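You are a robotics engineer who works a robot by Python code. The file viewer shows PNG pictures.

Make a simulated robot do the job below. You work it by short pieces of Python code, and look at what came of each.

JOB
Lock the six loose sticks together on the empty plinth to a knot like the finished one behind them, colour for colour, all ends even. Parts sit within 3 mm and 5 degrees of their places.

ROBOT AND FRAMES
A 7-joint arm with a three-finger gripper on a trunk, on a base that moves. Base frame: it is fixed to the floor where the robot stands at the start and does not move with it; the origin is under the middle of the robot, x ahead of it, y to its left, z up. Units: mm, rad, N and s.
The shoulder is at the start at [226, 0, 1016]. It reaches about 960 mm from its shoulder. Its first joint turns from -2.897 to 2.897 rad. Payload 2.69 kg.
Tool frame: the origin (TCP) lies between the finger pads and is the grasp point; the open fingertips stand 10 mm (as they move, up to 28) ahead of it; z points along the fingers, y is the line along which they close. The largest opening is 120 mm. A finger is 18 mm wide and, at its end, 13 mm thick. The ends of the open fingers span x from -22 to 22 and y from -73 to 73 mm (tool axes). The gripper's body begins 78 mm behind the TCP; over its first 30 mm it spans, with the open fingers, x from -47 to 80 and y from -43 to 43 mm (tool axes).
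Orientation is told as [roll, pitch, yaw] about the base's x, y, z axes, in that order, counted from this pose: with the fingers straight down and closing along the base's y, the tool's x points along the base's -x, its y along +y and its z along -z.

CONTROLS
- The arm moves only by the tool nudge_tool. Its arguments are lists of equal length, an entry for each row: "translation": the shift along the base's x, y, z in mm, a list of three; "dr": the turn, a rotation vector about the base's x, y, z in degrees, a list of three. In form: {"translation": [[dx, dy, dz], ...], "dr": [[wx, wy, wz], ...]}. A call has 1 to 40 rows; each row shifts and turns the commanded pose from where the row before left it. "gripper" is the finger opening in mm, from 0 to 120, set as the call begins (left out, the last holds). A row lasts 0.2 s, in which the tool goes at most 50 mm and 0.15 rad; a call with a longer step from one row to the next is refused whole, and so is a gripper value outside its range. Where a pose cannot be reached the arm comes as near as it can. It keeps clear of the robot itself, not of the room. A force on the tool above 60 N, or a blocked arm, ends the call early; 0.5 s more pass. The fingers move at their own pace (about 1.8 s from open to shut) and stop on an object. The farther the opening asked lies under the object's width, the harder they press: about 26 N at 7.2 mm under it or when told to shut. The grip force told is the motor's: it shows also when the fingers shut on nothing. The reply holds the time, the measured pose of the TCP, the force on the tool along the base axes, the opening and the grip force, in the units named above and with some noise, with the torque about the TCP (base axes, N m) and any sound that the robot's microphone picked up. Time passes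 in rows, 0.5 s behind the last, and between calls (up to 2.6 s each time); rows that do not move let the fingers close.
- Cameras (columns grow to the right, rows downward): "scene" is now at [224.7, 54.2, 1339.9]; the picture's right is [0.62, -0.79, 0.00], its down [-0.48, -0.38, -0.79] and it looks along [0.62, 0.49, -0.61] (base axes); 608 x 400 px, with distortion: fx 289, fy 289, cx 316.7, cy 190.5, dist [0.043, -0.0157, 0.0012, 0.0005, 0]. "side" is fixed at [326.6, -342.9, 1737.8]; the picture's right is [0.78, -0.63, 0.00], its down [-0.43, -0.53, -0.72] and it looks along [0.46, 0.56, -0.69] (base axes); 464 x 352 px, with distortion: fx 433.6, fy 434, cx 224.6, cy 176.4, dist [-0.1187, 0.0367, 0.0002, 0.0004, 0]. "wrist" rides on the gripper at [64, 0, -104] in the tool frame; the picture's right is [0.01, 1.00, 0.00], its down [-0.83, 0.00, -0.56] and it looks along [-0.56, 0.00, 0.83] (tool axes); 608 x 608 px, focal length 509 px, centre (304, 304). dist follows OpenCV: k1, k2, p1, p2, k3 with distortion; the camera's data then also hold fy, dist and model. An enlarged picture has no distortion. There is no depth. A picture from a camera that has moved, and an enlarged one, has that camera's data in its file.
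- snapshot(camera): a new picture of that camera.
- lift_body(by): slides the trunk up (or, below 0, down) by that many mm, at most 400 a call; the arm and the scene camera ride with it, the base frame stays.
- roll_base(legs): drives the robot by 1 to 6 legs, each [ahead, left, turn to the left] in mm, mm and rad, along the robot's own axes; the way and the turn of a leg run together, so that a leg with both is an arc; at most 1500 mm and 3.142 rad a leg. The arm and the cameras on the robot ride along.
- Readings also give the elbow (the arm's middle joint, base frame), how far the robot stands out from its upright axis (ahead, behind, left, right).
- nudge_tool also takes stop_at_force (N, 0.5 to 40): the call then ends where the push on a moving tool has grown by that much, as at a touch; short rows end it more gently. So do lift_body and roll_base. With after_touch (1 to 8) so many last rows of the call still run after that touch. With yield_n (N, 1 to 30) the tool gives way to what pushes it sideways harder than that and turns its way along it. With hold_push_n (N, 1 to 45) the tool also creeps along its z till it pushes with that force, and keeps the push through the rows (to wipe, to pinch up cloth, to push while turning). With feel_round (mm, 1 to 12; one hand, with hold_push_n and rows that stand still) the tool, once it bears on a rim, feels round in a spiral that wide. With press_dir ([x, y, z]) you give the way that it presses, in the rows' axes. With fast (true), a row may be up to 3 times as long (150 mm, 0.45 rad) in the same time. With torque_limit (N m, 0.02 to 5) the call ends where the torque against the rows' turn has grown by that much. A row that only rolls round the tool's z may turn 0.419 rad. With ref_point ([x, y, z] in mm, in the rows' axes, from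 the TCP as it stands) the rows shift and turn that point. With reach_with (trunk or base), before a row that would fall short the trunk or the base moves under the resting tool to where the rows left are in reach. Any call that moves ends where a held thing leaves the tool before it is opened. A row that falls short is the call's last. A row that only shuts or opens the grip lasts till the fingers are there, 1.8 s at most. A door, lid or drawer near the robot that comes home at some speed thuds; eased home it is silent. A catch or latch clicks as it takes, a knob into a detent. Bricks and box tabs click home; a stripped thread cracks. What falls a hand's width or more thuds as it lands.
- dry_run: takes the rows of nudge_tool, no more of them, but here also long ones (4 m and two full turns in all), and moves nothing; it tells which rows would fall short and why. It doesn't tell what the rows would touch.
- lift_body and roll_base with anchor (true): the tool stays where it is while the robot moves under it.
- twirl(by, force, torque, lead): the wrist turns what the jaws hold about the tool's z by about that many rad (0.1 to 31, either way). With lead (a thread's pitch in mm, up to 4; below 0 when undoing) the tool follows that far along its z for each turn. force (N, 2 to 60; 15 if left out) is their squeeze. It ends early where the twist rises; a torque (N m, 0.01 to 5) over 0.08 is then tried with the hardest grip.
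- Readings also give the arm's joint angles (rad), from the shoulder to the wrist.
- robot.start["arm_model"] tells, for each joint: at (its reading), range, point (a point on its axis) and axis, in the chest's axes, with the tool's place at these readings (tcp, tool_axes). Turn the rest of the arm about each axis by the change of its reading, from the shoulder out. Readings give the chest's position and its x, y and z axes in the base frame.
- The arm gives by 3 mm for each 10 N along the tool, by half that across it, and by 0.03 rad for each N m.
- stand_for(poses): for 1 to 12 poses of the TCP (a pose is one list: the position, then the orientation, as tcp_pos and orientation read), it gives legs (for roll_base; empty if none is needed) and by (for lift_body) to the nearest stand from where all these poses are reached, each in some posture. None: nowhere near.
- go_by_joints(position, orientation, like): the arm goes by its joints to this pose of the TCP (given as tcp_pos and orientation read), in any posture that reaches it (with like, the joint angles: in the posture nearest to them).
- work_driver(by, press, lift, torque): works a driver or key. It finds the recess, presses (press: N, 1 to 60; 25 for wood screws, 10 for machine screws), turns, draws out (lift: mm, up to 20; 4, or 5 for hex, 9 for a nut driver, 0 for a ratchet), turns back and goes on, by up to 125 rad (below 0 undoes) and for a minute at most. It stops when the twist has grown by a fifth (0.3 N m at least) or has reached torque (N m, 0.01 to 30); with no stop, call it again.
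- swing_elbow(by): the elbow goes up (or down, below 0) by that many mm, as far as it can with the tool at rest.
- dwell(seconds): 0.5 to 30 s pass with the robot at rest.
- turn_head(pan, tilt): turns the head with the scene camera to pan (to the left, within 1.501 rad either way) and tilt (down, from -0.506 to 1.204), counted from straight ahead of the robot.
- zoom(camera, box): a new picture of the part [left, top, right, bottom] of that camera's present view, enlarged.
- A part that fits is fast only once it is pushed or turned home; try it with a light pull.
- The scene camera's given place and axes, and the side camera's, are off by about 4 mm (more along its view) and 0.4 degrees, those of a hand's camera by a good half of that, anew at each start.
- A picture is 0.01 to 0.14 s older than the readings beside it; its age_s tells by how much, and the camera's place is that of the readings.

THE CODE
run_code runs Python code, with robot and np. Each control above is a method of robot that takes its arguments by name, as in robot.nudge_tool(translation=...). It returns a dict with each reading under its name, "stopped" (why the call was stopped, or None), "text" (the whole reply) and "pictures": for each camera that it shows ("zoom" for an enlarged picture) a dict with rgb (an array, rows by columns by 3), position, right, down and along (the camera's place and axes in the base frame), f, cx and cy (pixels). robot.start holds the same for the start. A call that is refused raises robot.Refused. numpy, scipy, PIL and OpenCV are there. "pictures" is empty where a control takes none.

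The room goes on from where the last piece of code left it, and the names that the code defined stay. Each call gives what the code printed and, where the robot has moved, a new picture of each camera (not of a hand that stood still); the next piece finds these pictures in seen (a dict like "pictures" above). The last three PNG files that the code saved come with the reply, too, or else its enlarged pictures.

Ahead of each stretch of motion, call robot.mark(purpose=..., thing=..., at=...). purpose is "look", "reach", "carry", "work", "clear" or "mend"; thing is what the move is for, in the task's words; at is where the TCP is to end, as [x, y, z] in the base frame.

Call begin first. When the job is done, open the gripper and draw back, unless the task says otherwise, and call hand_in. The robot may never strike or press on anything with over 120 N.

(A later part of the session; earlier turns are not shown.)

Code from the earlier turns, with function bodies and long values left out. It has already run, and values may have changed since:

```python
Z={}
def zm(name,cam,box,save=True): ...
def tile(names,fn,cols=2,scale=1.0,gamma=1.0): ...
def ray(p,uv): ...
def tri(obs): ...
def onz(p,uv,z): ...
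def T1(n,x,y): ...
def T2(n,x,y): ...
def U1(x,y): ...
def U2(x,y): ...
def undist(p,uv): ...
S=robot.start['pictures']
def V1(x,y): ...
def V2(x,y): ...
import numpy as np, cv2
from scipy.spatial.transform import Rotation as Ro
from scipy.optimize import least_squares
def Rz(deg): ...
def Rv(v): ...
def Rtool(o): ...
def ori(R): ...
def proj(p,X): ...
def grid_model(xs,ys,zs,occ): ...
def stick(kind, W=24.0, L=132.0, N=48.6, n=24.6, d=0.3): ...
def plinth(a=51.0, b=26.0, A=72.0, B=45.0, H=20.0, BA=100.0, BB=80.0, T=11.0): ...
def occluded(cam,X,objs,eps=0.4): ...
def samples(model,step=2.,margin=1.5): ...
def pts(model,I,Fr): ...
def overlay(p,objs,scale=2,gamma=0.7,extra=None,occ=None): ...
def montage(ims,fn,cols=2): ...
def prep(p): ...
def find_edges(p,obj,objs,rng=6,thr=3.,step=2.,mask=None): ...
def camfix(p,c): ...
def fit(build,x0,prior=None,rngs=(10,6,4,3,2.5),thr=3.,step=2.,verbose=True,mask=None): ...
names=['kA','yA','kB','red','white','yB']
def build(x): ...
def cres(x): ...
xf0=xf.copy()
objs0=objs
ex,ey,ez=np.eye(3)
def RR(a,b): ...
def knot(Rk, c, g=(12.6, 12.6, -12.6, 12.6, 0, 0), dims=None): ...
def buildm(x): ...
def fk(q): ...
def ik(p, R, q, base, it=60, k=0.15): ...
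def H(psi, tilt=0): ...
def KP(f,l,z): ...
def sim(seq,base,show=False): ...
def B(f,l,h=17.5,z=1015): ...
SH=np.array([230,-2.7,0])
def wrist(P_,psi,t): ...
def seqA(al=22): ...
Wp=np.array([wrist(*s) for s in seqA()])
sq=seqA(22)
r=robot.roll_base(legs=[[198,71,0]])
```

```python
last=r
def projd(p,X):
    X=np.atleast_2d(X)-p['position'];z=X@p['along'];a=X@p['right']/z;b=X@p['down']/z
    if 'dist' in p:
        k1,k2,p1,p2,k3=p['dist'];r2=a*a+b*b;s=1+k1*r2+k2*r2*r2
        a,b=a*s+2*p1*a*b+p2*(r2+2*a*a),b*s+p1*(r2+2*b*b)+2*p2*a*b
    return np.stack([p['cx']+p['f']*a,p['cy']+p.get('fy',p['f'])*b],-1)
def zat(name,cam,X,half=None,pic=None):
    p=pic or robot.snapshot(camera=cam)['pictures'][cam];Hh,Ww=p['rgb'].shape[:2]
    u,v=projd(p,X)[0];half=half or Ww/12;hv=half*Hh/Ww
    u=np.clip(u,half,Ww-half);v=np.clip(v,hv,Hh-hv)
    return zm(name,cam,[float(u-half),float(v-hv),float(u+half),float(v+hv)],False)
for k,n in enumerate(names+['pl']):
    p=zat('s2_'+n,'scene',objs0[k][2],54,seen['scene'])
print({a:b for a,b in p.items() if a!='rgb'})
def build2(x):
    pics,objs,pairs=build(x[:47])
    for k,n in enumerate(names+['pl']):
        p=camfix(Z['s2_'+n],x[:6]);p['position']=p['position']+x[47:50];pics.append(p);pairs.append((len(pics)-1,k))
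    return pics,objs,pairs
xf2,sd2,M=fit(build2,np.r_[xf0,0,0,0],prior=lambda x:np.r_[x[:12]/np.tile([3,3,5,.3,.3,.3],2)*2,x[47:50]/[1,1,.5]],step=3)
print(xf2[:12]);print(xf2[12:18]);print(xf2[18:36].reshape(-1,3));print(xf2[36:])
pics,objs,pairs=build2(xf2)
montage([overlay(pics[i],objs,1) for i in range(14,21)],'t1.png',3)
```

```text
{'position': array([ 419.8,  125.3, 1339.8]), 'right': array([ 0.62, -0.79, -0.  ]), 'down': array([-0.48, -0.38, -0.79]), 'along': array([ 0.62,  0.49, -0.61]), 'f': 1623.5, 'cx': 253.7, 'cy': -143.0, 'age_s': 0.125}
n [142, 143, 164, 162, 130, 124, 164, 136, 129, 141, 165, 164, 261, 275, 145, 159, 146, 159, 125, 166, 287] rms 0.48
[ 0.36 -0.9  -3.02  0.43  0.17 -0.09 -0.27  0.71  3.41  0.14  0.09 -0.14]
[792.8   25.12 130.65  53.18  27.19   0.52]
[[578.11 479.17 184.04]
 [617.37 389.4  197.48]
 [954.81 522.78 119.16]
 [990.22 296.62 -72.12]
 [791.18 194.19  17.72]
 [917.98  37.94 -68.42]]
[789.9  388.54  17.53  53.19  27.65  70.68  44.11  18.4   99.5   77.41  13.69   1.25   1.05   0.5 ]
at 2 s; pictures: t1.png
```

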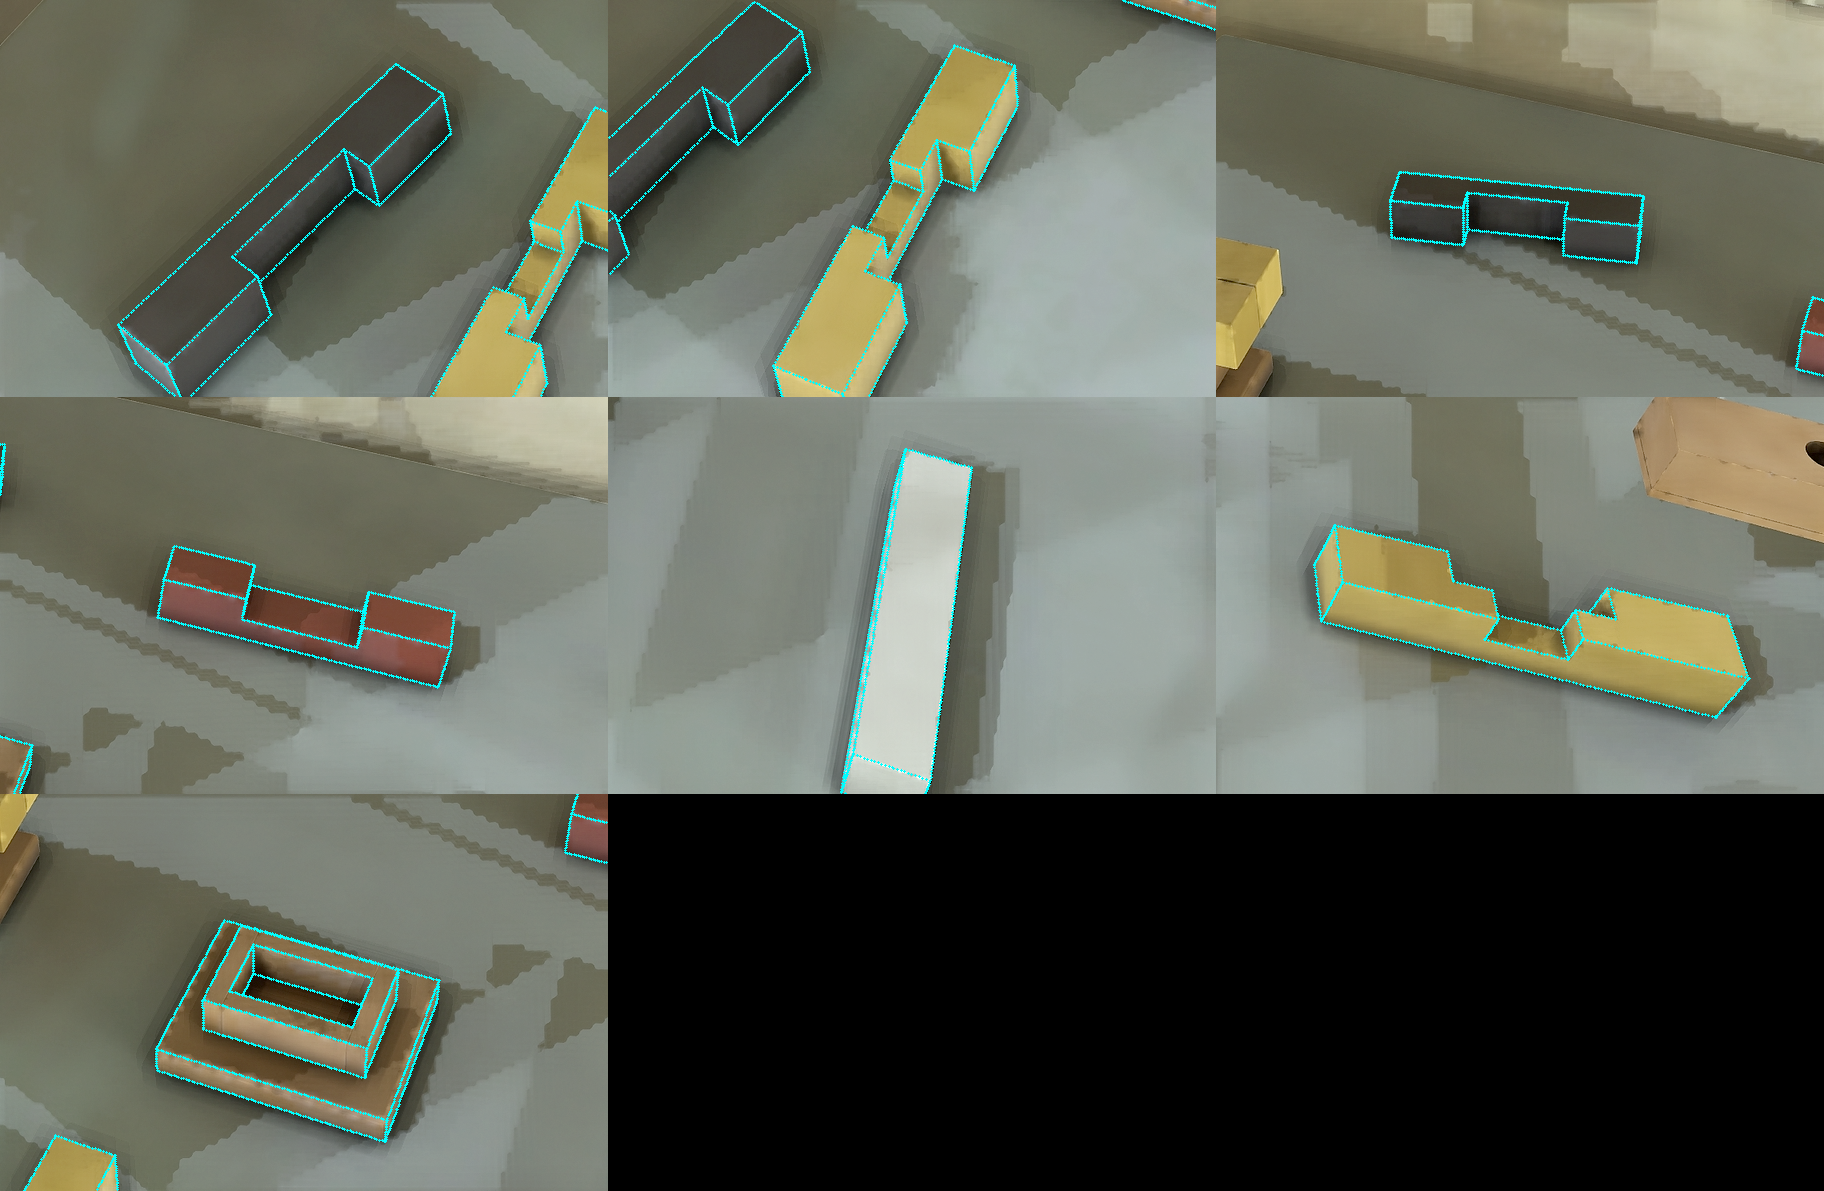

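```python
from scipy.interpolate import CubicSpline, PchipInterpolator
CMD=dict(p=np.array(last['tcp_pos'],float),R=Rtool(last['orientation']),psi=0.,tilt=0.)
def plan(wps,vmax=44,wmax=0.135,ease=3,start=None,corner=None):
    """wps: list of (pos,psi,tilt[,extra world rotvec deg]); smooth path from the commanded pose"""
    s0=start or CMD
    e0=np.degrees(Ro.from_matrix(s0['R']@H(s0['psi'],s0['tilt']).T).as_rotvec())
    K=[np.r_[s0['p'],s0['psi'],s0['tilt'],e0]]+[np.r_[w[0],w[1],w[2],(w[3] if len(w)>3 else np.zeros(3))] for w in wps];K=np.array(K,float)
    d=np.diff(K,axis=0);seg=np.maximum(np.maximum(np.linalg.norm(d[:,:3],axis=1)/vmax,np.radians(np.linalg.norm(d[:,3:],axis=1))/wmax),1e-3)
    t=np.r_[0,np.cumsum(seg)];f=PchipInterpolator(t,K) if len(K)>2 else (lambda s:K[0]+np.outer(s/t[-1],d[0]))
    ts=np.linspace(0,t[-1],400);Q=f(ts);Rs=Ro.from_matrix(np.array([Rv(q[5:])@H(q[3],q[4]) for q in Q]))
    c=np.r_[0,np.cumsum(np.maximum(np.linalg.norm(np.diff(Q[:,:3],axis=0),axis=1)/vmax,(Rs[1:]*Rs[:-1].inv()).magnitude()/wmax)+1e-9)]
    n=1
    while True:
        w=np.minimum(1,np.minimum(np.arange(1,n+1),np.arange(n,0,-1))/ease)
        if w.sum()>=c[-1]:break
        n+=1
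    Q=f(np.interp(np.cumsum(w)/w.sum()*c[-1],c,ts));Q[-1]=K[-1]
    tr=[];dr=[];p=s0['p'];R=s0['R']
    for q in Q:
        R2=Rv(q[5:])@H(q[3],q[4]);tr.append((q[:3]-p).tolist());dr.append(np.degrees(Ro.from_matrix(R2@R.T).as_rotvec()).tolist());p=q[:3];R=R2
    return dict(translation=tr,dr=dr),dict(p=p,R=R,psi=K[-1][3],tilt=K[-1][4]),Q
def show(r):
    p=np.array(r['tcp_pos']);R=Rtool(r['orientation'])
    print('t',r['clock'],'stopped',r['stopped'],'tcp',p,'off cmd',p-CMD['p'],np.degrees(Ro.from_matrix(R@CMD['R'].T).as_rotvec()),'F',r['ft_force'],'M',r['moment'],'gap',r['finger_gap'],r['finger_force'],'q',r['joint angles'],'elbow',r['elbow'],'chest',r['chest position'])
    ex_=[l for l in r['text'].split('\n') if l.split(':')[0] not in ('clock','tcp_pos','orientation','ft_force','moment','finger_gap','finger_force','joint angles','elbow','trunk travel left (down, up)','robot x, y, heading','stands out','chest position','chest axes','head pan, tilt')]
    if ex_: print(ex_)
def go(wps,vmax=44,wmax=0.135,ease=3,hold=0,**kw):
    global last
    rows,end,Q=plan(wps,vmax,wmax,ease)
    for k in rows: rows[k]=rows[k]+[[0,0,0]]*hold
    r=robot.nudge_tool(**rows,**kw);last=r;CMD.update(end);show(r)
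    if r['stopped']: CMD['p']=np.array(r['tcp_pos'],float);CMD['R']=Rtool(r['orientation'])
    return r
def dry(wps,**kw):
    rows,end,Q=plan(wps,**kw);print(len(Q),'rows:',robot.dry_run(**rows)['text'])
def drylong(wps):
    tr=[];dr=[];s=dict(CMD)
    for w in wps:
        n=int(np.ceil(max(abs(w[1]-s['psi']),abs(w[2]-s['tilt']),1)/45))
        s0=dict(s)
        for i in range(1,n+1):
            f=i/n;p=s0['p']+(np.array(w[0])-s0['p'])*f;a=s0['psi']+(w[1]-s0['psi'])*f;t=s0['tilt']+(w[2]-s0['tilt'])*f;R=H(a,t)
            tr.append((p-s['p']).tolist());dr.append(np.degrees(Ro.from_matrix(R@s['R'].T).as_rotvec()).tolist());s=dict(p=p,R=R,psi=a,tilt=t)
    print(len(tr),robot.dry_run(translation=tr,dr=dr)['text'])
ZT=793.5;c0=np.array([789.9,388.5,0]);Fv=Rz(17.53)@ex;Lv=Rz(17.53)@ey
a=Rz(119.16)@ex;tip=np.array([954.8,522.8,ZT+10.5])-45*a;g=tip-27*H(119.16,22)[:,2];pre=g-65*H(119.16,22)[:,2]
print(g,pre)
w1=[((830,60,1040),55,8),(pre,119.16,22)]
dry(w1)
drylong(w1+[(g,119.16,22),(g+[-20,0,70],119.16,22),(KP(5,13,960),197.5,-68),(KP(-10,13,915),197.5,-68),(KP(-35,13,935),197.5,-68),((575,480,900),4,22),((575,480,825),4,22),(KP(-15,-45,890),197.5,-68),(KP(-15,-13,865),197.5,-68),(KP(-40,-13,875),197.5,-68)])
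```

```text
[981.65 474.67 829.03] [993.52 453.41 889.3 ]
21 rows: every row is in reach
23 would fall short: row 21, 23 (row 21: joint 4 at its end (1 is at the shoulder); short by 5.0 mm and 0.07 rad; the last pose is in reach with the trunk moved by -150.0 mm; with reach_with the robot looks for a place from which the rows are in reach)
at 2 s; pictures: scene, wrist, side
```

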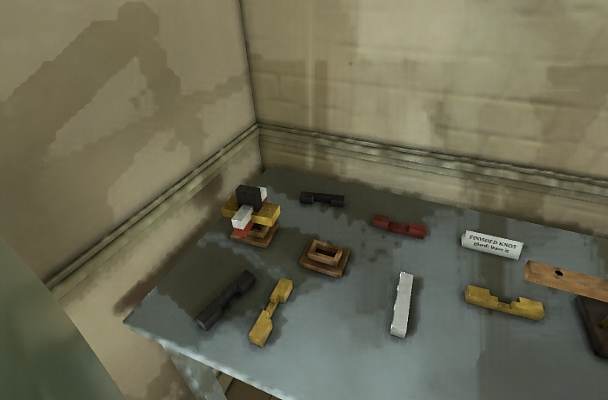

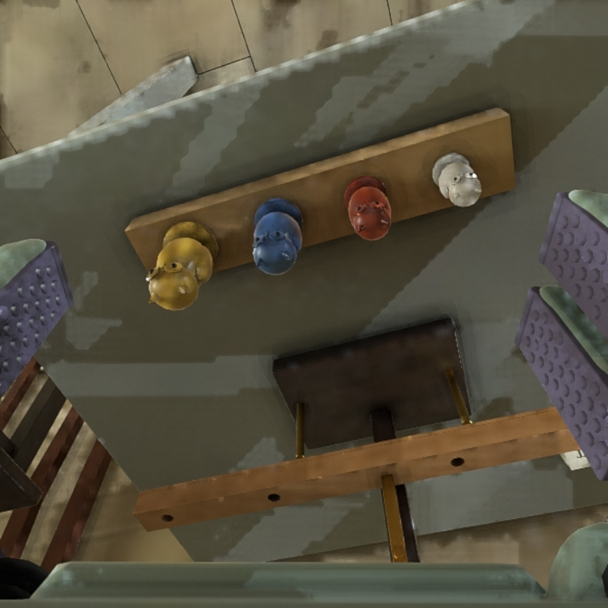

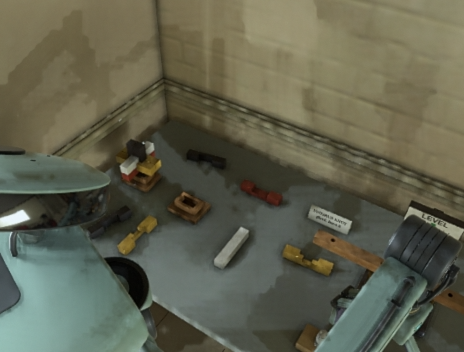

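```python
robot.mark(purpose='reach',thing='far black stick',at=g.round(1).tolist())
r=go(w1,gripper=46)
```

```text
t 6.6 stopped None tcp [994.1 453.8 888.9] off cmd [ 0.58  0.39 -0.4 ] [ 0.13  0.13 -0.08] F [0.4, 0.0, -0.7] M [-0.03, 0.03, -0.02] gap 45.3 0.0 q [-0.079, 1.644, -1.403, 0.768, 1.866, -1.604, -1.194] elbow [776.5, 133.4, 1047.1] chest [321.2, 70.4, 1016.0]
["joints allow a turn about the tool's z of: [4.363, -1.745]"]
at 7 s; pictures: scene, wrist, side
```

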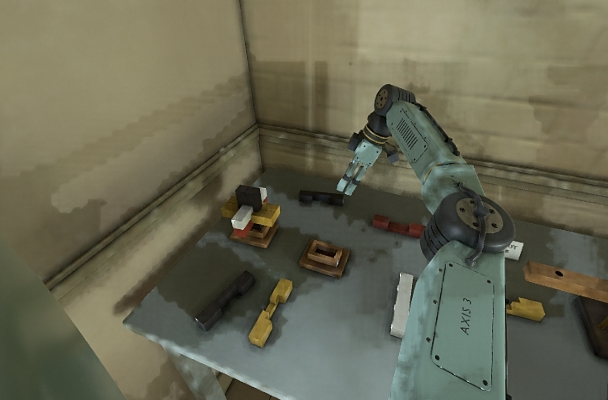

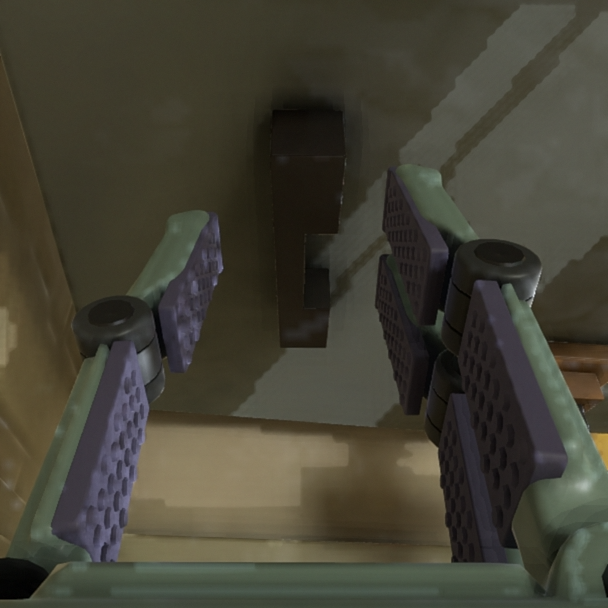

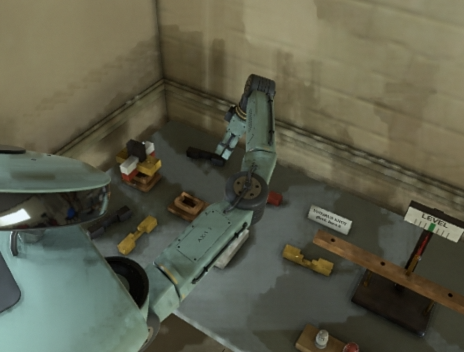

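```python
def pose(r=None):
    r=r or last;return np.array(r['tcp_pos'],float),Rtool(r['orientation'])
def wz(name,box):
    r=robot.zoom(camera='wrist',box=[float(b) for b in box]);p=r['pictures']['zoom'];p['tcp']=r.get('tcp_pos');p['ori']=r.get('orientation');Z[name]=p;return p
p=wz('w1_kB',[170,85,450,365]);print({a:b for a,b in p.items() if a!='rgb'})
Z['w1']=seen['wrist']
zat('h1_sc','scene',pose()[0]+[0,0,20],54,seen['scene']);zat('h1_sd','side',pose()[0]+[0,0,20],42,seen['side'])
pics,objs,pairs=build2(xf2);objs1=objs
montage([overlay(Z['w1_kB'],objs,2,0.5)],'t1.png',1)
tile(['h1_sc','h1_sd'],'t2.png',gamma=0.7,scale=1.6)
for i in range(4):
    r=robot.snapshot(camera='wrist');print(r.get('tcp_pos'),r.get('orientation'),r['pictures']['wrist']['position'],r['pictures']['wrist']['along']*100,r.get('clock'))
```

```text
{'position': array([1041.8,  369.8,  962.2]), 'right': array([-0.87, -0.49, -0.  ]), 'down': array([-0.28,  0.49,  0.83]), 'along': array([-0.41,  0.72, -0.56]), 'f': 1104.3, 'cx': 291.0, 'cy': 475.5, 'age_s': 0.12, 'tcp': None, 'ori': None}
None None [1041.8  369.8  962.2] [-40.5   72.24 -56.05] None
None None [1041.8  369.8  962.2] [-40.5   72.24 -56.05] None
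None None [1041.8  369.8  962.2] [-40.5   72.24 -56.05] None
None None [1041.8  369.8  962.2] [-40.5   72.24 -56.05] None
at 7 s; pictures: t1.png, t2.png
```

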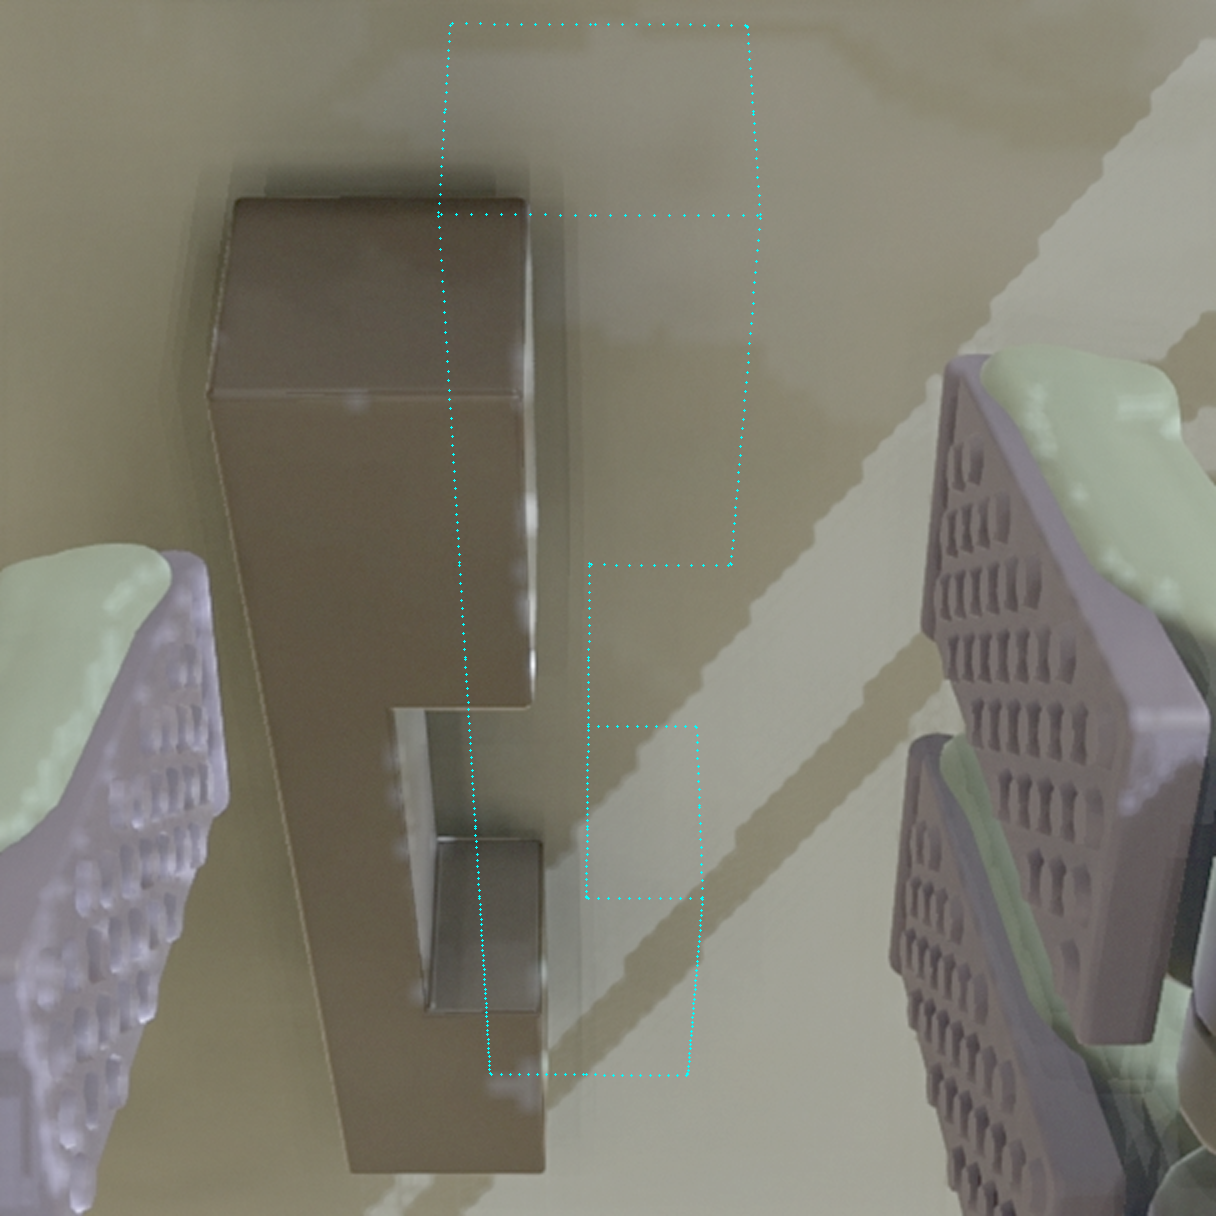

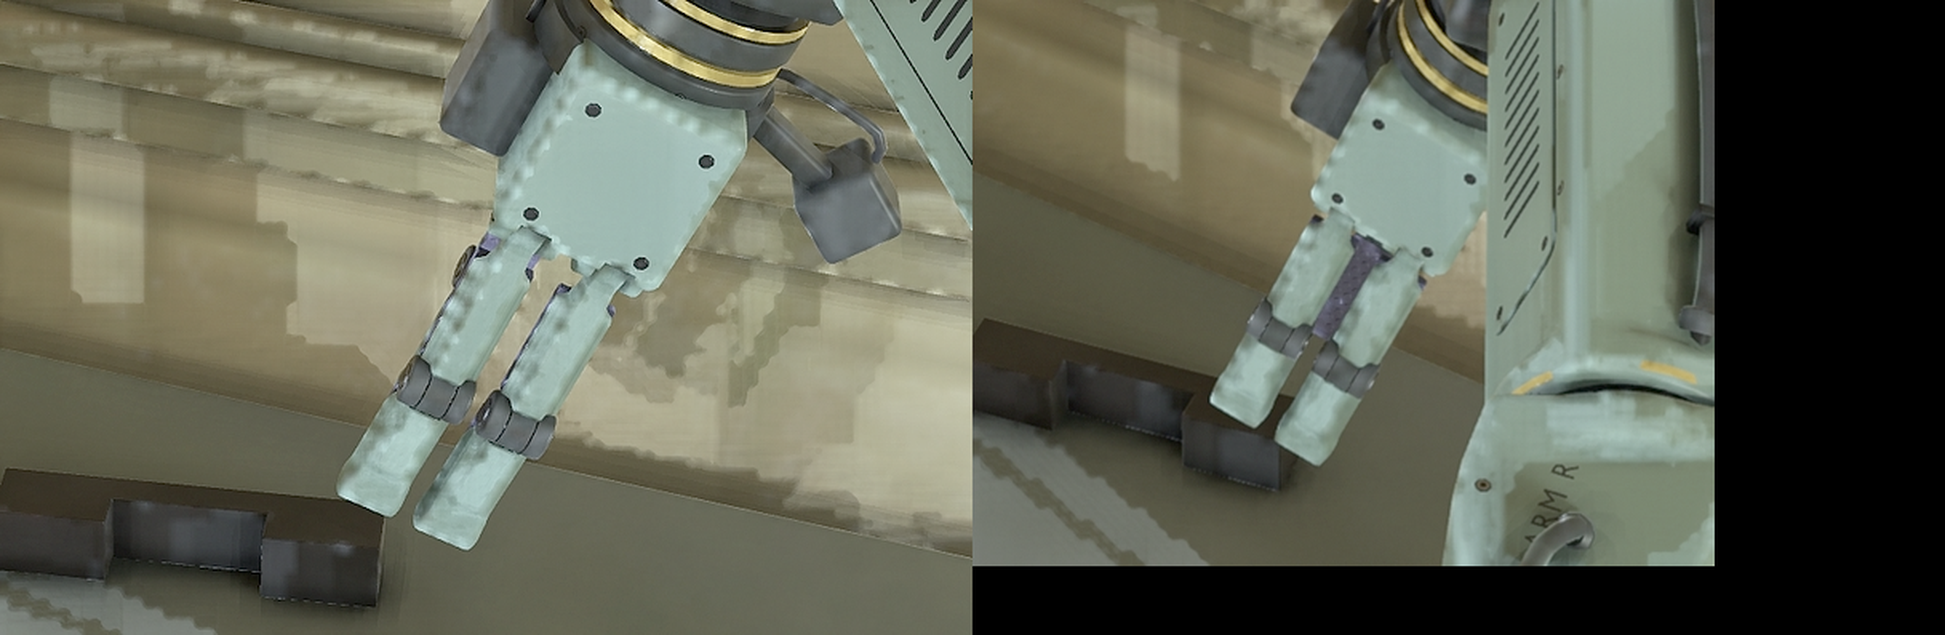

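```python
a1=robot.snapshot(camera='wrist');print(a1['text']);a1=a1['pictures']['wrist']
b1=wz('tmp',[0,0,608,608]);b2=wz('tmp2',[170,85,450,365])
for q in (Z['w1'],last['pictures'].get('wrist',a1),a1,b1,b2): print({k:(v*100 if k in('right','down','along') else v) for k,v in q.items() if k not in('rgb','_g')})
montage([overlay(q,objs1,1,0.5) for q in (Z['w1'],a1,b1,b2)],'t1.png',2)
```

```text
taken
{'position': array([1041.9,  369.8,  962.1]), 'right': array([-87.12, -49.09,  -0.15]), 'down': array([-27.61,  48.75,  82.84]), 'along': array([-40.6 ,  72.21, -56.02]), 'f': 508.6, 'cx': 304.0, 'cy': 304.0, 'age_s': 0.12}
{'position': array([1041.8,  369.8,  962.2]), 'right': array([-87.15, -49.04,  -0.24]), 'down': array([-27.66,  48.75,  82.82]), 'along': array([-40.5 ,  72.24, -56.05]), 'f': 508.6, 'cx': 304.0, 'cy': 304.0, 'age_s': 0.12}
{'position': array([1041.8,  369.8,  962.2]), 'right': array([-87.15, -49.04,  -0.24]), 'down': array([-27.66,  48.75,  82.82]), 'along': array([-40.5 ,  72.24, -56.05]), 'f': 508.6, 'cx': 304.0, 'cy': 304.0, 'age_s': 0.12}
{'position': array([1041.8,  369.8,  962.2]), 'right': array([-87.15, -49.04,  -0.24]), 'down': array([-27.66,  48.75,  82.82]), 'along': array([-40.5 ,  72.24, -56.05]), 'f': 508.6, 'cx': 304.0, 'cy': 304.0, 'age_s': 0.12, 'tcp': None, 'ori': None}
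{'position': array([1041.8,  369.8,  962.2]), 'right': array([-87.15, -49.04,  -0.24]), 'down': array([-27.66,  48.75,  82.82]), 'along': array([-40.5 ,  72.24, -56.05]), 'f': 1104.3, 'cx': 291.0, 'cy': 475.5, 'age_s': 0.12, 'tcp': None, 'ori': None}
at 7 s; pictures: t1.png
```

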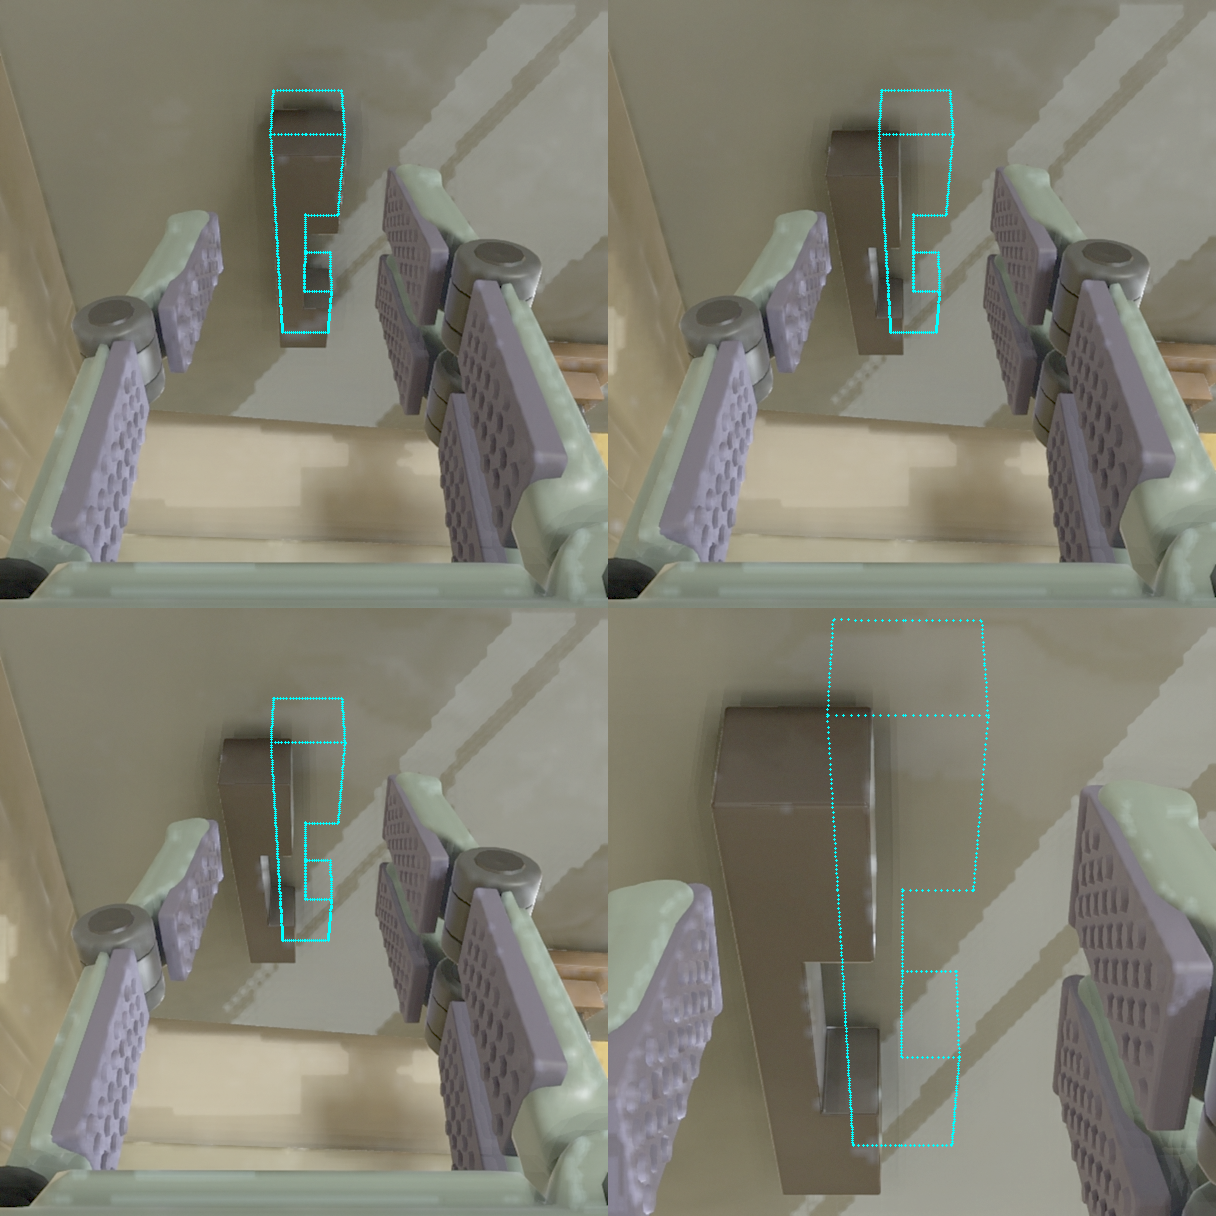

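```python
def fixs(p):
    q=camfix(p,xf2[:6]);q['position']=q['position']+xf2[47:50];return q
def fixd(p): return camfix(p,xf2[6:12])
DIM=tuple(xf2[13:18])
zat('s3_kB','scene',objs1[2][2],54,seen['scene']);zat('d3_kB','side',objs1[2][2],42,seen['side']);zm('s3_all','scene',[180,170,460,354],False)
def b(x):
    return [fixs(Z['s3_kB']),fixd(Z['d3_kB'])],[(stick('k',*DIM),Rz(x[2]),np.array([x[0],x[1],objs1[2][2][2]]))],[(0,0),(1,0)]
montage([overlay(q,objs1,1,0.6) for q in (fixs(Z['s3_kB']),fixd(Z['d3_kB']),fixs(Z['s3_all']))],'t1.png',2)
tile(['s3_kB','d3_kB'],'t2.png',gamma=0.6,scale=1.5)
```

```text
at 7 s; pictures: t1.png, t2.png
```

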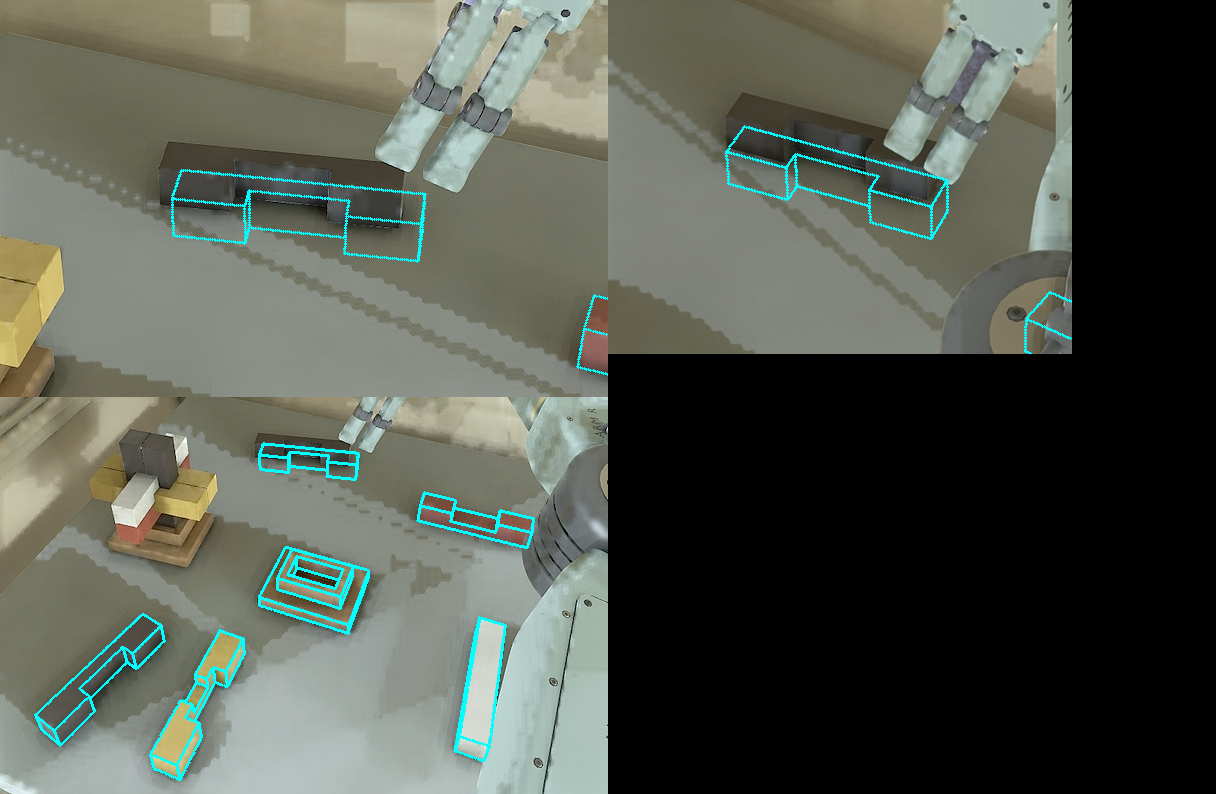

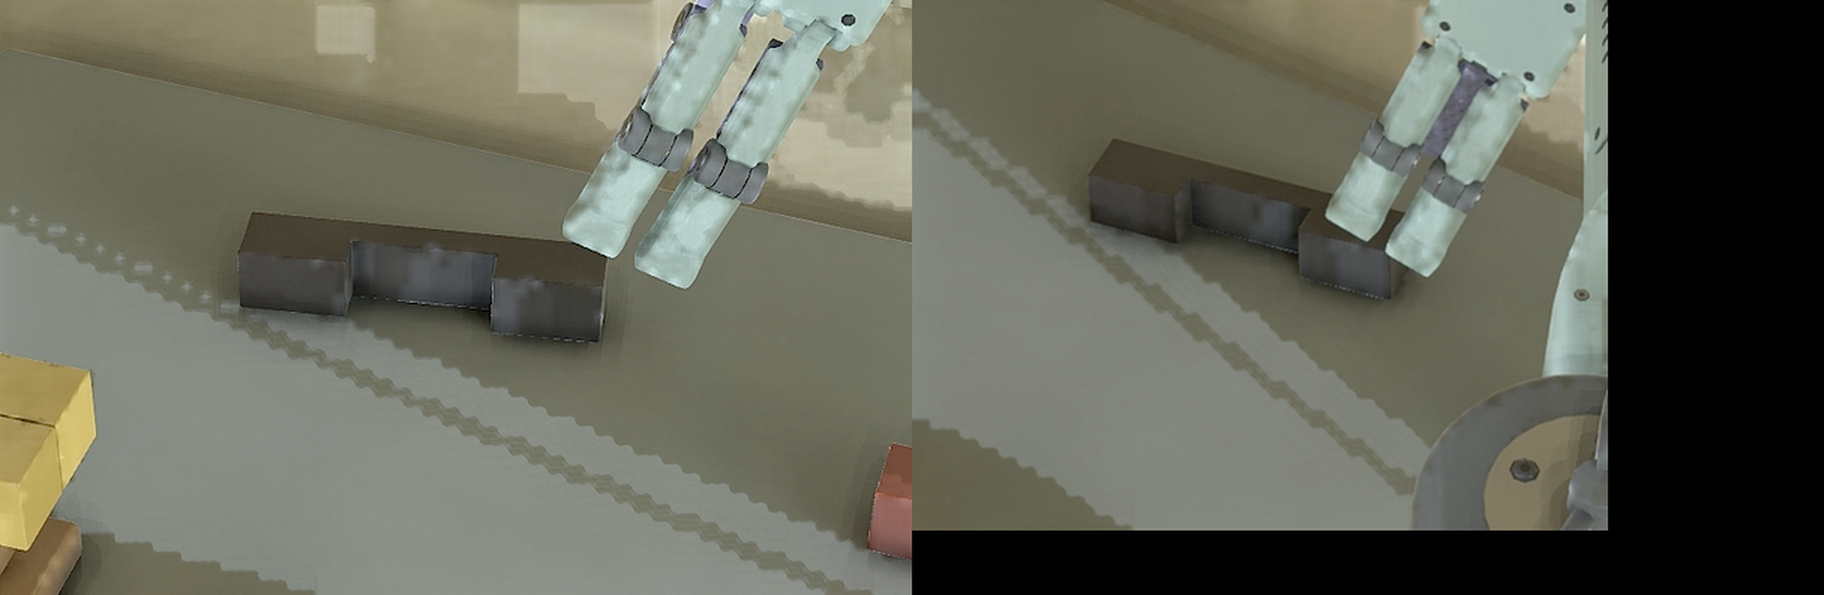

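```python
def initfrom(p,uvs,loc,z):
    X=np.array([onz(p,uv,z) for uv in uvs])[:,:2];Lc=np.array(loc,float)
    a=X-X.mean(0);b_=Lc-Lc.mean(0);th=np.arctan2((b_[:,0]*a[:,1]-b_[:,1]*a[:,0]).sum(),(a*b_).sum())
    return np.r_[X.mean(0)-Rz(np.degrees(th))[:2,:2]@Lc.mean(0),np.degrees(th)]
zt=xf2[12];W=xf2[13]
i0=initfrom(fixs(Z['s3_kB']),[(252/1.5,213/1.5),(239/1.5,251/1.5),(604/1.5,286/1.5)],[(65,-12.5),(65,12.5),(-65,12.5)],zt+W);print(i0)
def b(x):
    return [fixs(Z['s3_kB']),fixd(Z['d3_kB'])],[(stick('k',*DIM),Rz(x[2]),np.array([x[0],x[1],x[3]]))],[(0,0),(1,0)]
xk,s_,M=fit(b,np.r_[i0,zt+W/2],rngs=(6,4,3));print(xk,s_)
iw=initfrom(Z['w1_kB'],[(104,197),(264,199),(175,586),(273,586)],[(-65,-12.5),(-65,12.5),(65,-12.5),(65,12.5)],zt+W);print(iw)
def b(x):
    return [Z['w1_kB']],[(stick('k',*DIM),Rz(x[2])@Rv([x[4],x[5],0]),np.array([x[0],x[1],x[3]]))],[(0,0)]
xw,s_,M=fit(b,np.r_[iw,zt+W/2,0,0],rngs=(10,6,4,3),thr=1.5,step=1);print(xw,s_)
montage([overlay(Z['w1_kB'],b(xw)[1],2,0.5,extra=M[0][2])],'t1.png',1)
```

```text
[970.97 545.87 119.86]
n [217, 88] rms 0.57
[970.69 546.14 119.39 804.94] [0.36 0.32 0.13 0.37]
[960.84 551.59 119.3 ]
n [503] rms 0.41
[965.48 541.3  119.39 813.73   0.13   0.1 ] [0.06 0.12 0.02 0.12 0.08 0.05]
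at 7 s; pictures: t1.png
```

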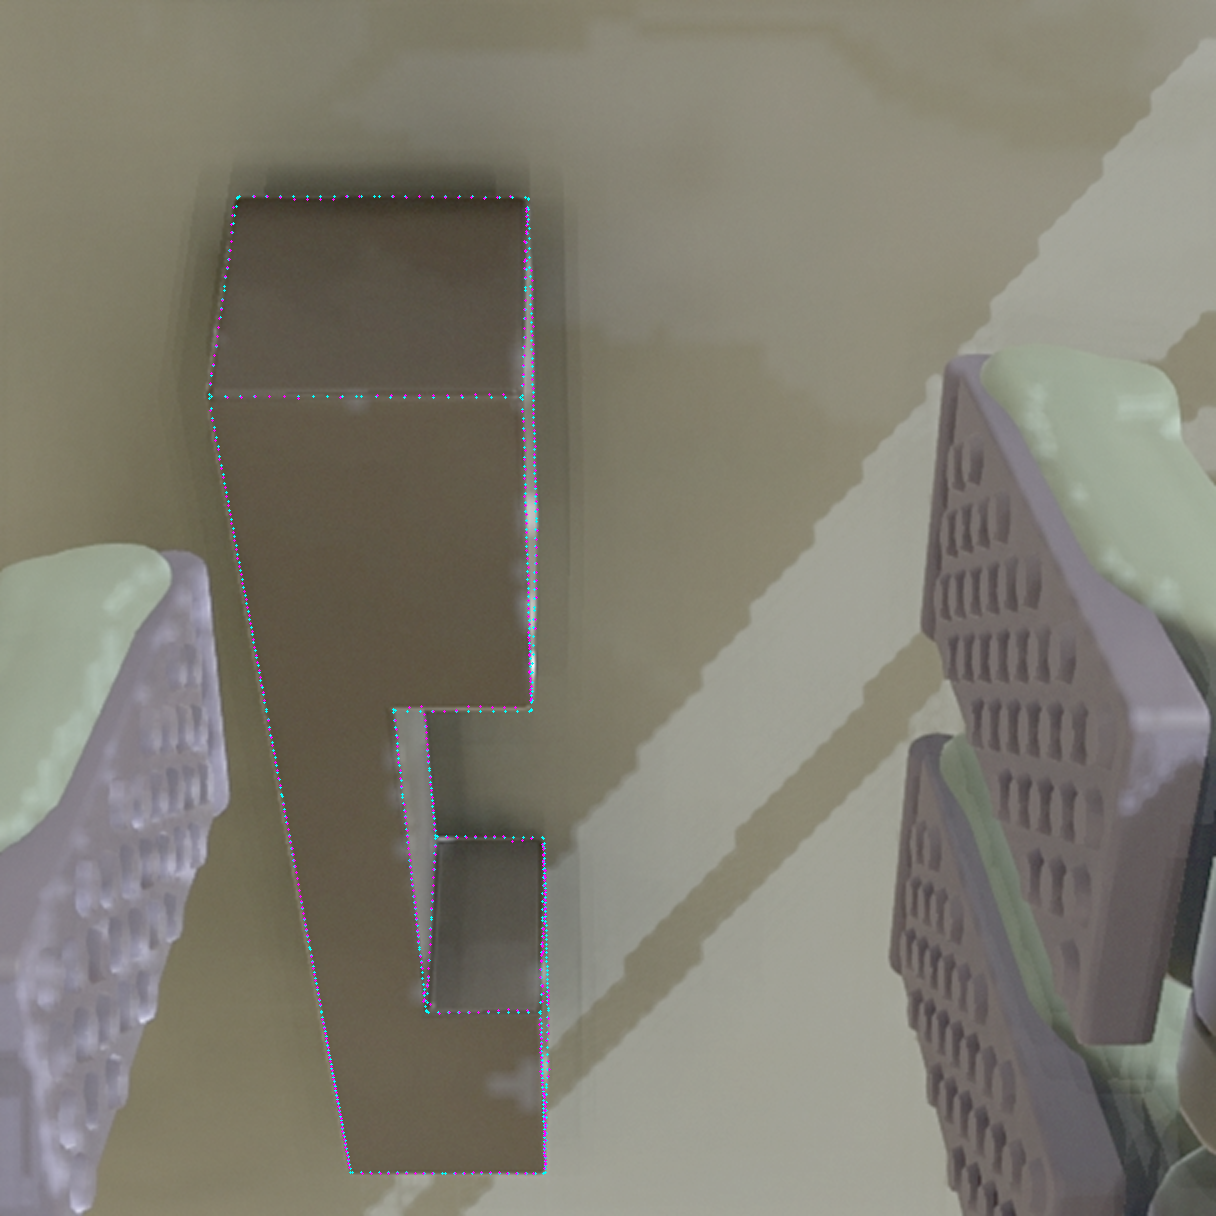

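```python
p1,R1=pose()
# nominal wrist camera in the tool frame, from all pictures so far
def cam_in_tool(pic,p,R): return R.T@(pic['position']-p),R.T@np.stack([pic['right'],pic['down'],pic['along']],1)
for pic,rr in ((S['wrist'],robot.start),(last['pictures']['wrist'],last)):
    t_,A_=cam_in_tool(pic,*pose(rr));print(t_,(A_*100).T)
CT,CA=cam_in_tool(last['pictures']['wrist'],p1,R1)
def intool(pic):
    q=dict(pic);q['position']=CT.copy();q['right'],q['down'],q['along']=CA.T;return q
def boxm(lo,hi): return grid_model([lo[0],hi[0]],[lo[1],hi[1]],[lo[2],hi[2]],np.ones((1,1,1),bool))
def pads(gap,z1,ln=32,w=9,c=13,th=4,y0=0):
    I3=np.eye(3);o=np.array([0,y0,0.])
    return [(boxm([-w,-gap/2-th,z1-ln],[w,-gap/2,z1]),I3,o),(boxm([c-w,gap/2,z1-ln],[c+w,gap/2+th,z1]),I3,o),(boxm([-c-w,gap/2,z1-ln],[-c+w,gap/2+th,z1]),I3,o)]
wz('w1_pad',[150,140,460,450])
montage([overlay(intool(Z['w1_pad']),pads(45.3,25),2,0.6)],'t1.png',1)
```

```text
Traceback (most recent call last):
  File "code19", line 5, in <module>
    for pic,rr in ((S['wrist'],robot.start),(last['pictures']['wrist'],last)):
                                             ~~~~~~~~~~~~~~~~^^^^^^^^^
KeyError: 'wrist'
at 7 s; pictures: none, as the robot has not moved
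```

```python
for pic,rr in ((S['wrist'],robot.start),(Z['w1'],last),(Z['w1_kB'],last)):
    t_,A_=cam_in_tool(pic,*pose(rr));print(t_,(A_*100).T)
CT,CA=cam_in_tool(Z['w1'],p1,R1)
def intool(pic):
    q=dict(pic);q['position']=CT.copy();q['right'],q['down'],q['along']=CA.T;return q
def boxm(lo,hi): return grid_model([lo[0],hi[0]],[lo[1],hi[1]],[lo[2],hi[2]],np.ones((1,1,1),bool))
def pads(gap,z1,ln=32,w=9,c=13,th=4,y0=0):
    I3=np.eye(3);o=np.array([0,y0,0.])
    return [(boxm([-w,-gap/2-th,z1-ln],[w,-gap/2,z1]),I3,o),(boxm([c-w,gap/2,z1-ln],[c+w,gap/2+th,z1]),I3,o),(boxm([-c-w,gap/2,z1-ln],[-c+w,gap/2+th,z1]),I3,o)]
wz('w1_pad',[150,140,460,450])
montage([overlay(intool(Z['w1_pad']),pads(45.3,25),2,0.6)],'t1.png',1)
```

```text
[  63.81    0.51 -103.07] [[  0.7  100.     0.22]
 [-82.95   0.72 -55.85]
 [-55.85   0.2   82.95]]
[  61.87   -0.88 -104.26] [[  0.61 100.     0.02]
 [-83.15   0.51 -55.57]
 [-55.57   0.33  83.14]]
[  61.79   -0.79 -104.34] [[  0.59 100.     0.12]
 [-83.16   0.55 -55.54]
 [-55.54   0.23  83.16]]
at 7 s; pictures: t1.png
```

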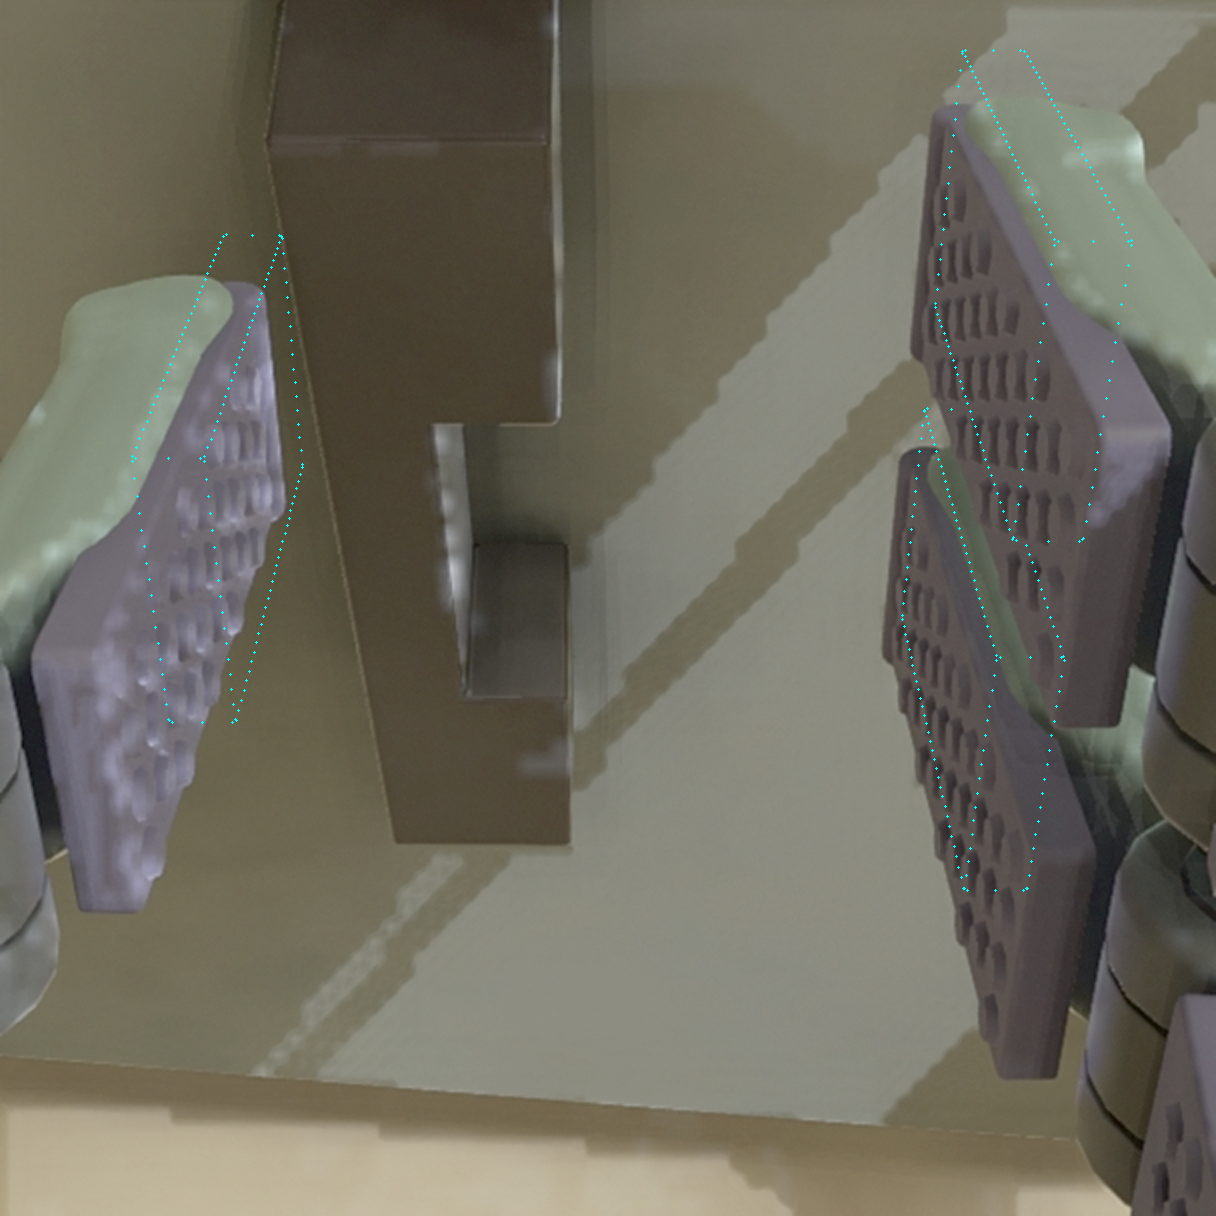

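```python
CT=np.array([64.,0,-104]);CA=Ro.from_matrix(np.array([[0.006,1,0.0012],[-.8305,.006,-.557],[-.557,.0025,.8305]]).T).as_matrix()
uv=np.array([(266,282),(287,512),(103,657),(142,913),(935,102),(910,355),(1108,425),(1062,727),(900,447),(881,658),(1035,845),(1002,1080)])/2
def padpts(x,g=45.3):
    z1,ln,dg1,dg0,w=x[6:11];o=[]
    for cx_,sg in ((0,-1),(13,1),(-13,1)):
        for z,dg in ((z1,dg1),(z1-ln,dg0)):
            for s in (1,-1): o.append([cx_+s*w,sg*(g/2+dg),z])
    return np.array(o)
def rs(x): return np.r_[(proj(camfix(intool(Z['w1_pad']),x[:6]),padpts(x))-uv).ravel()/1.5,x[:3]/2,x[3:6]/.25,x[8]/1,(x[10]-9)/.5]
s=least_squares(rs,np.r_[np.zeros(6),24,40,0,0,9]);print(s.x,s.fun,np.sqrt(np.diag(np.linalg.inv(s.jac.T@s.jac))))
q=camfix(intool(Z['w1_pad']),s.x[:6]);print(q['position'])
cw0=s.x[:6].copy()
```

```text
[ 0.68 -1.75 -1.18 -0.16 -0.01  0.24 25.15 45.1   0.05  2.07  9.  ] [-0.45  1.17 -0.01 -0.82 -0.7  -2.61  1.15  0.81 -0.35  0.68 -0.04 -0.91  0.04 -0.46 -1.13  0.96  0.08  1.49 -0.15 -1.25  1.53  0.87 -0.02  0.19  0.34 -0.88
 -0.59 -0.64 -0.05  0.95  0.05  0.01] [0.31 1.17 1.68 0.22 0.14 0.1  2.26 0.51 0.18 0.16 0.08]
[  66.11    0.67 -104.  ]
at 7 s; pictures: none, as the robot has not moved
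```

```python
def wcam(pic,p,R):
    """wrist picture with the camera placed from a tool pose and the calibrated mount"""
    q=camfix(intool(pic),cw0);q['position']=p+R@q['position']
    for k in ('right','down','along'): q[k]=R@q[k]
    return q
def b(x):
    return [wcam(Z['w1_kB'],p1,R1)],[(stick('k',x[6],130.,x[7],27,x[8]),Rz(x[2])@Rv([x[4],x[5],0]),np.array([x[0],x[1],x[3]]))],[(0,0)]
o_=wcam(Z['w1_kB'],p1,R1)['position']-Z['w1_kB']['position'];print('cam shift',o_)
xw2,s_,M=fit(b,np.r_[xw[0]+o_[0],xw[1]+o_[1],xw[2],xw[3]+o_[2],0,0,25,53,.5],rngs=(10,6,4,3),thr=1.5,step=1);print(xw2,s_)
# scene/side cameras on the fingers, for comparison
for nm,fx in (('h1_sc',fixs),('h1_sd',fixd)):
    pass
P3=[(m,R1@R,p1+R1@t) for m,R,t in pads(45.3+2,25,45,th=12)]
montage([overlay(fixs(Z['h1_sc']),P3,2),overlay(fixd(Z['h1_sd']),P3,2)],'t1.png',2)
a=Rz(xw2[2])@ex;ZT=xw2[3]-12.5
tip=np.array([xw2[0],xw2[1],ZT+11.5])-45*a;g=tip-26.5*H(xw2[2],22)[:,2];print(ZT,g)
dry([(g-30*H(xw2[2],22)[:,2],xw2[2],22),(g,xw2[2],22)])
```

```text
cam shift [ 0.61 -4.1  -1.94]
n [509] rms 0.39
[965.66 537.93 119.3  812.27   0.25  -0.5   25.21  53.54   0.51] [0.15 0.33 0.02 0.32 0.08 0.11 0.07 0.17 0.03]
799.7722130252791 [992.54 490.03 835.84]
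4 rows: every row is in reach
at 7 s; pictures: scene, wrist, side
```

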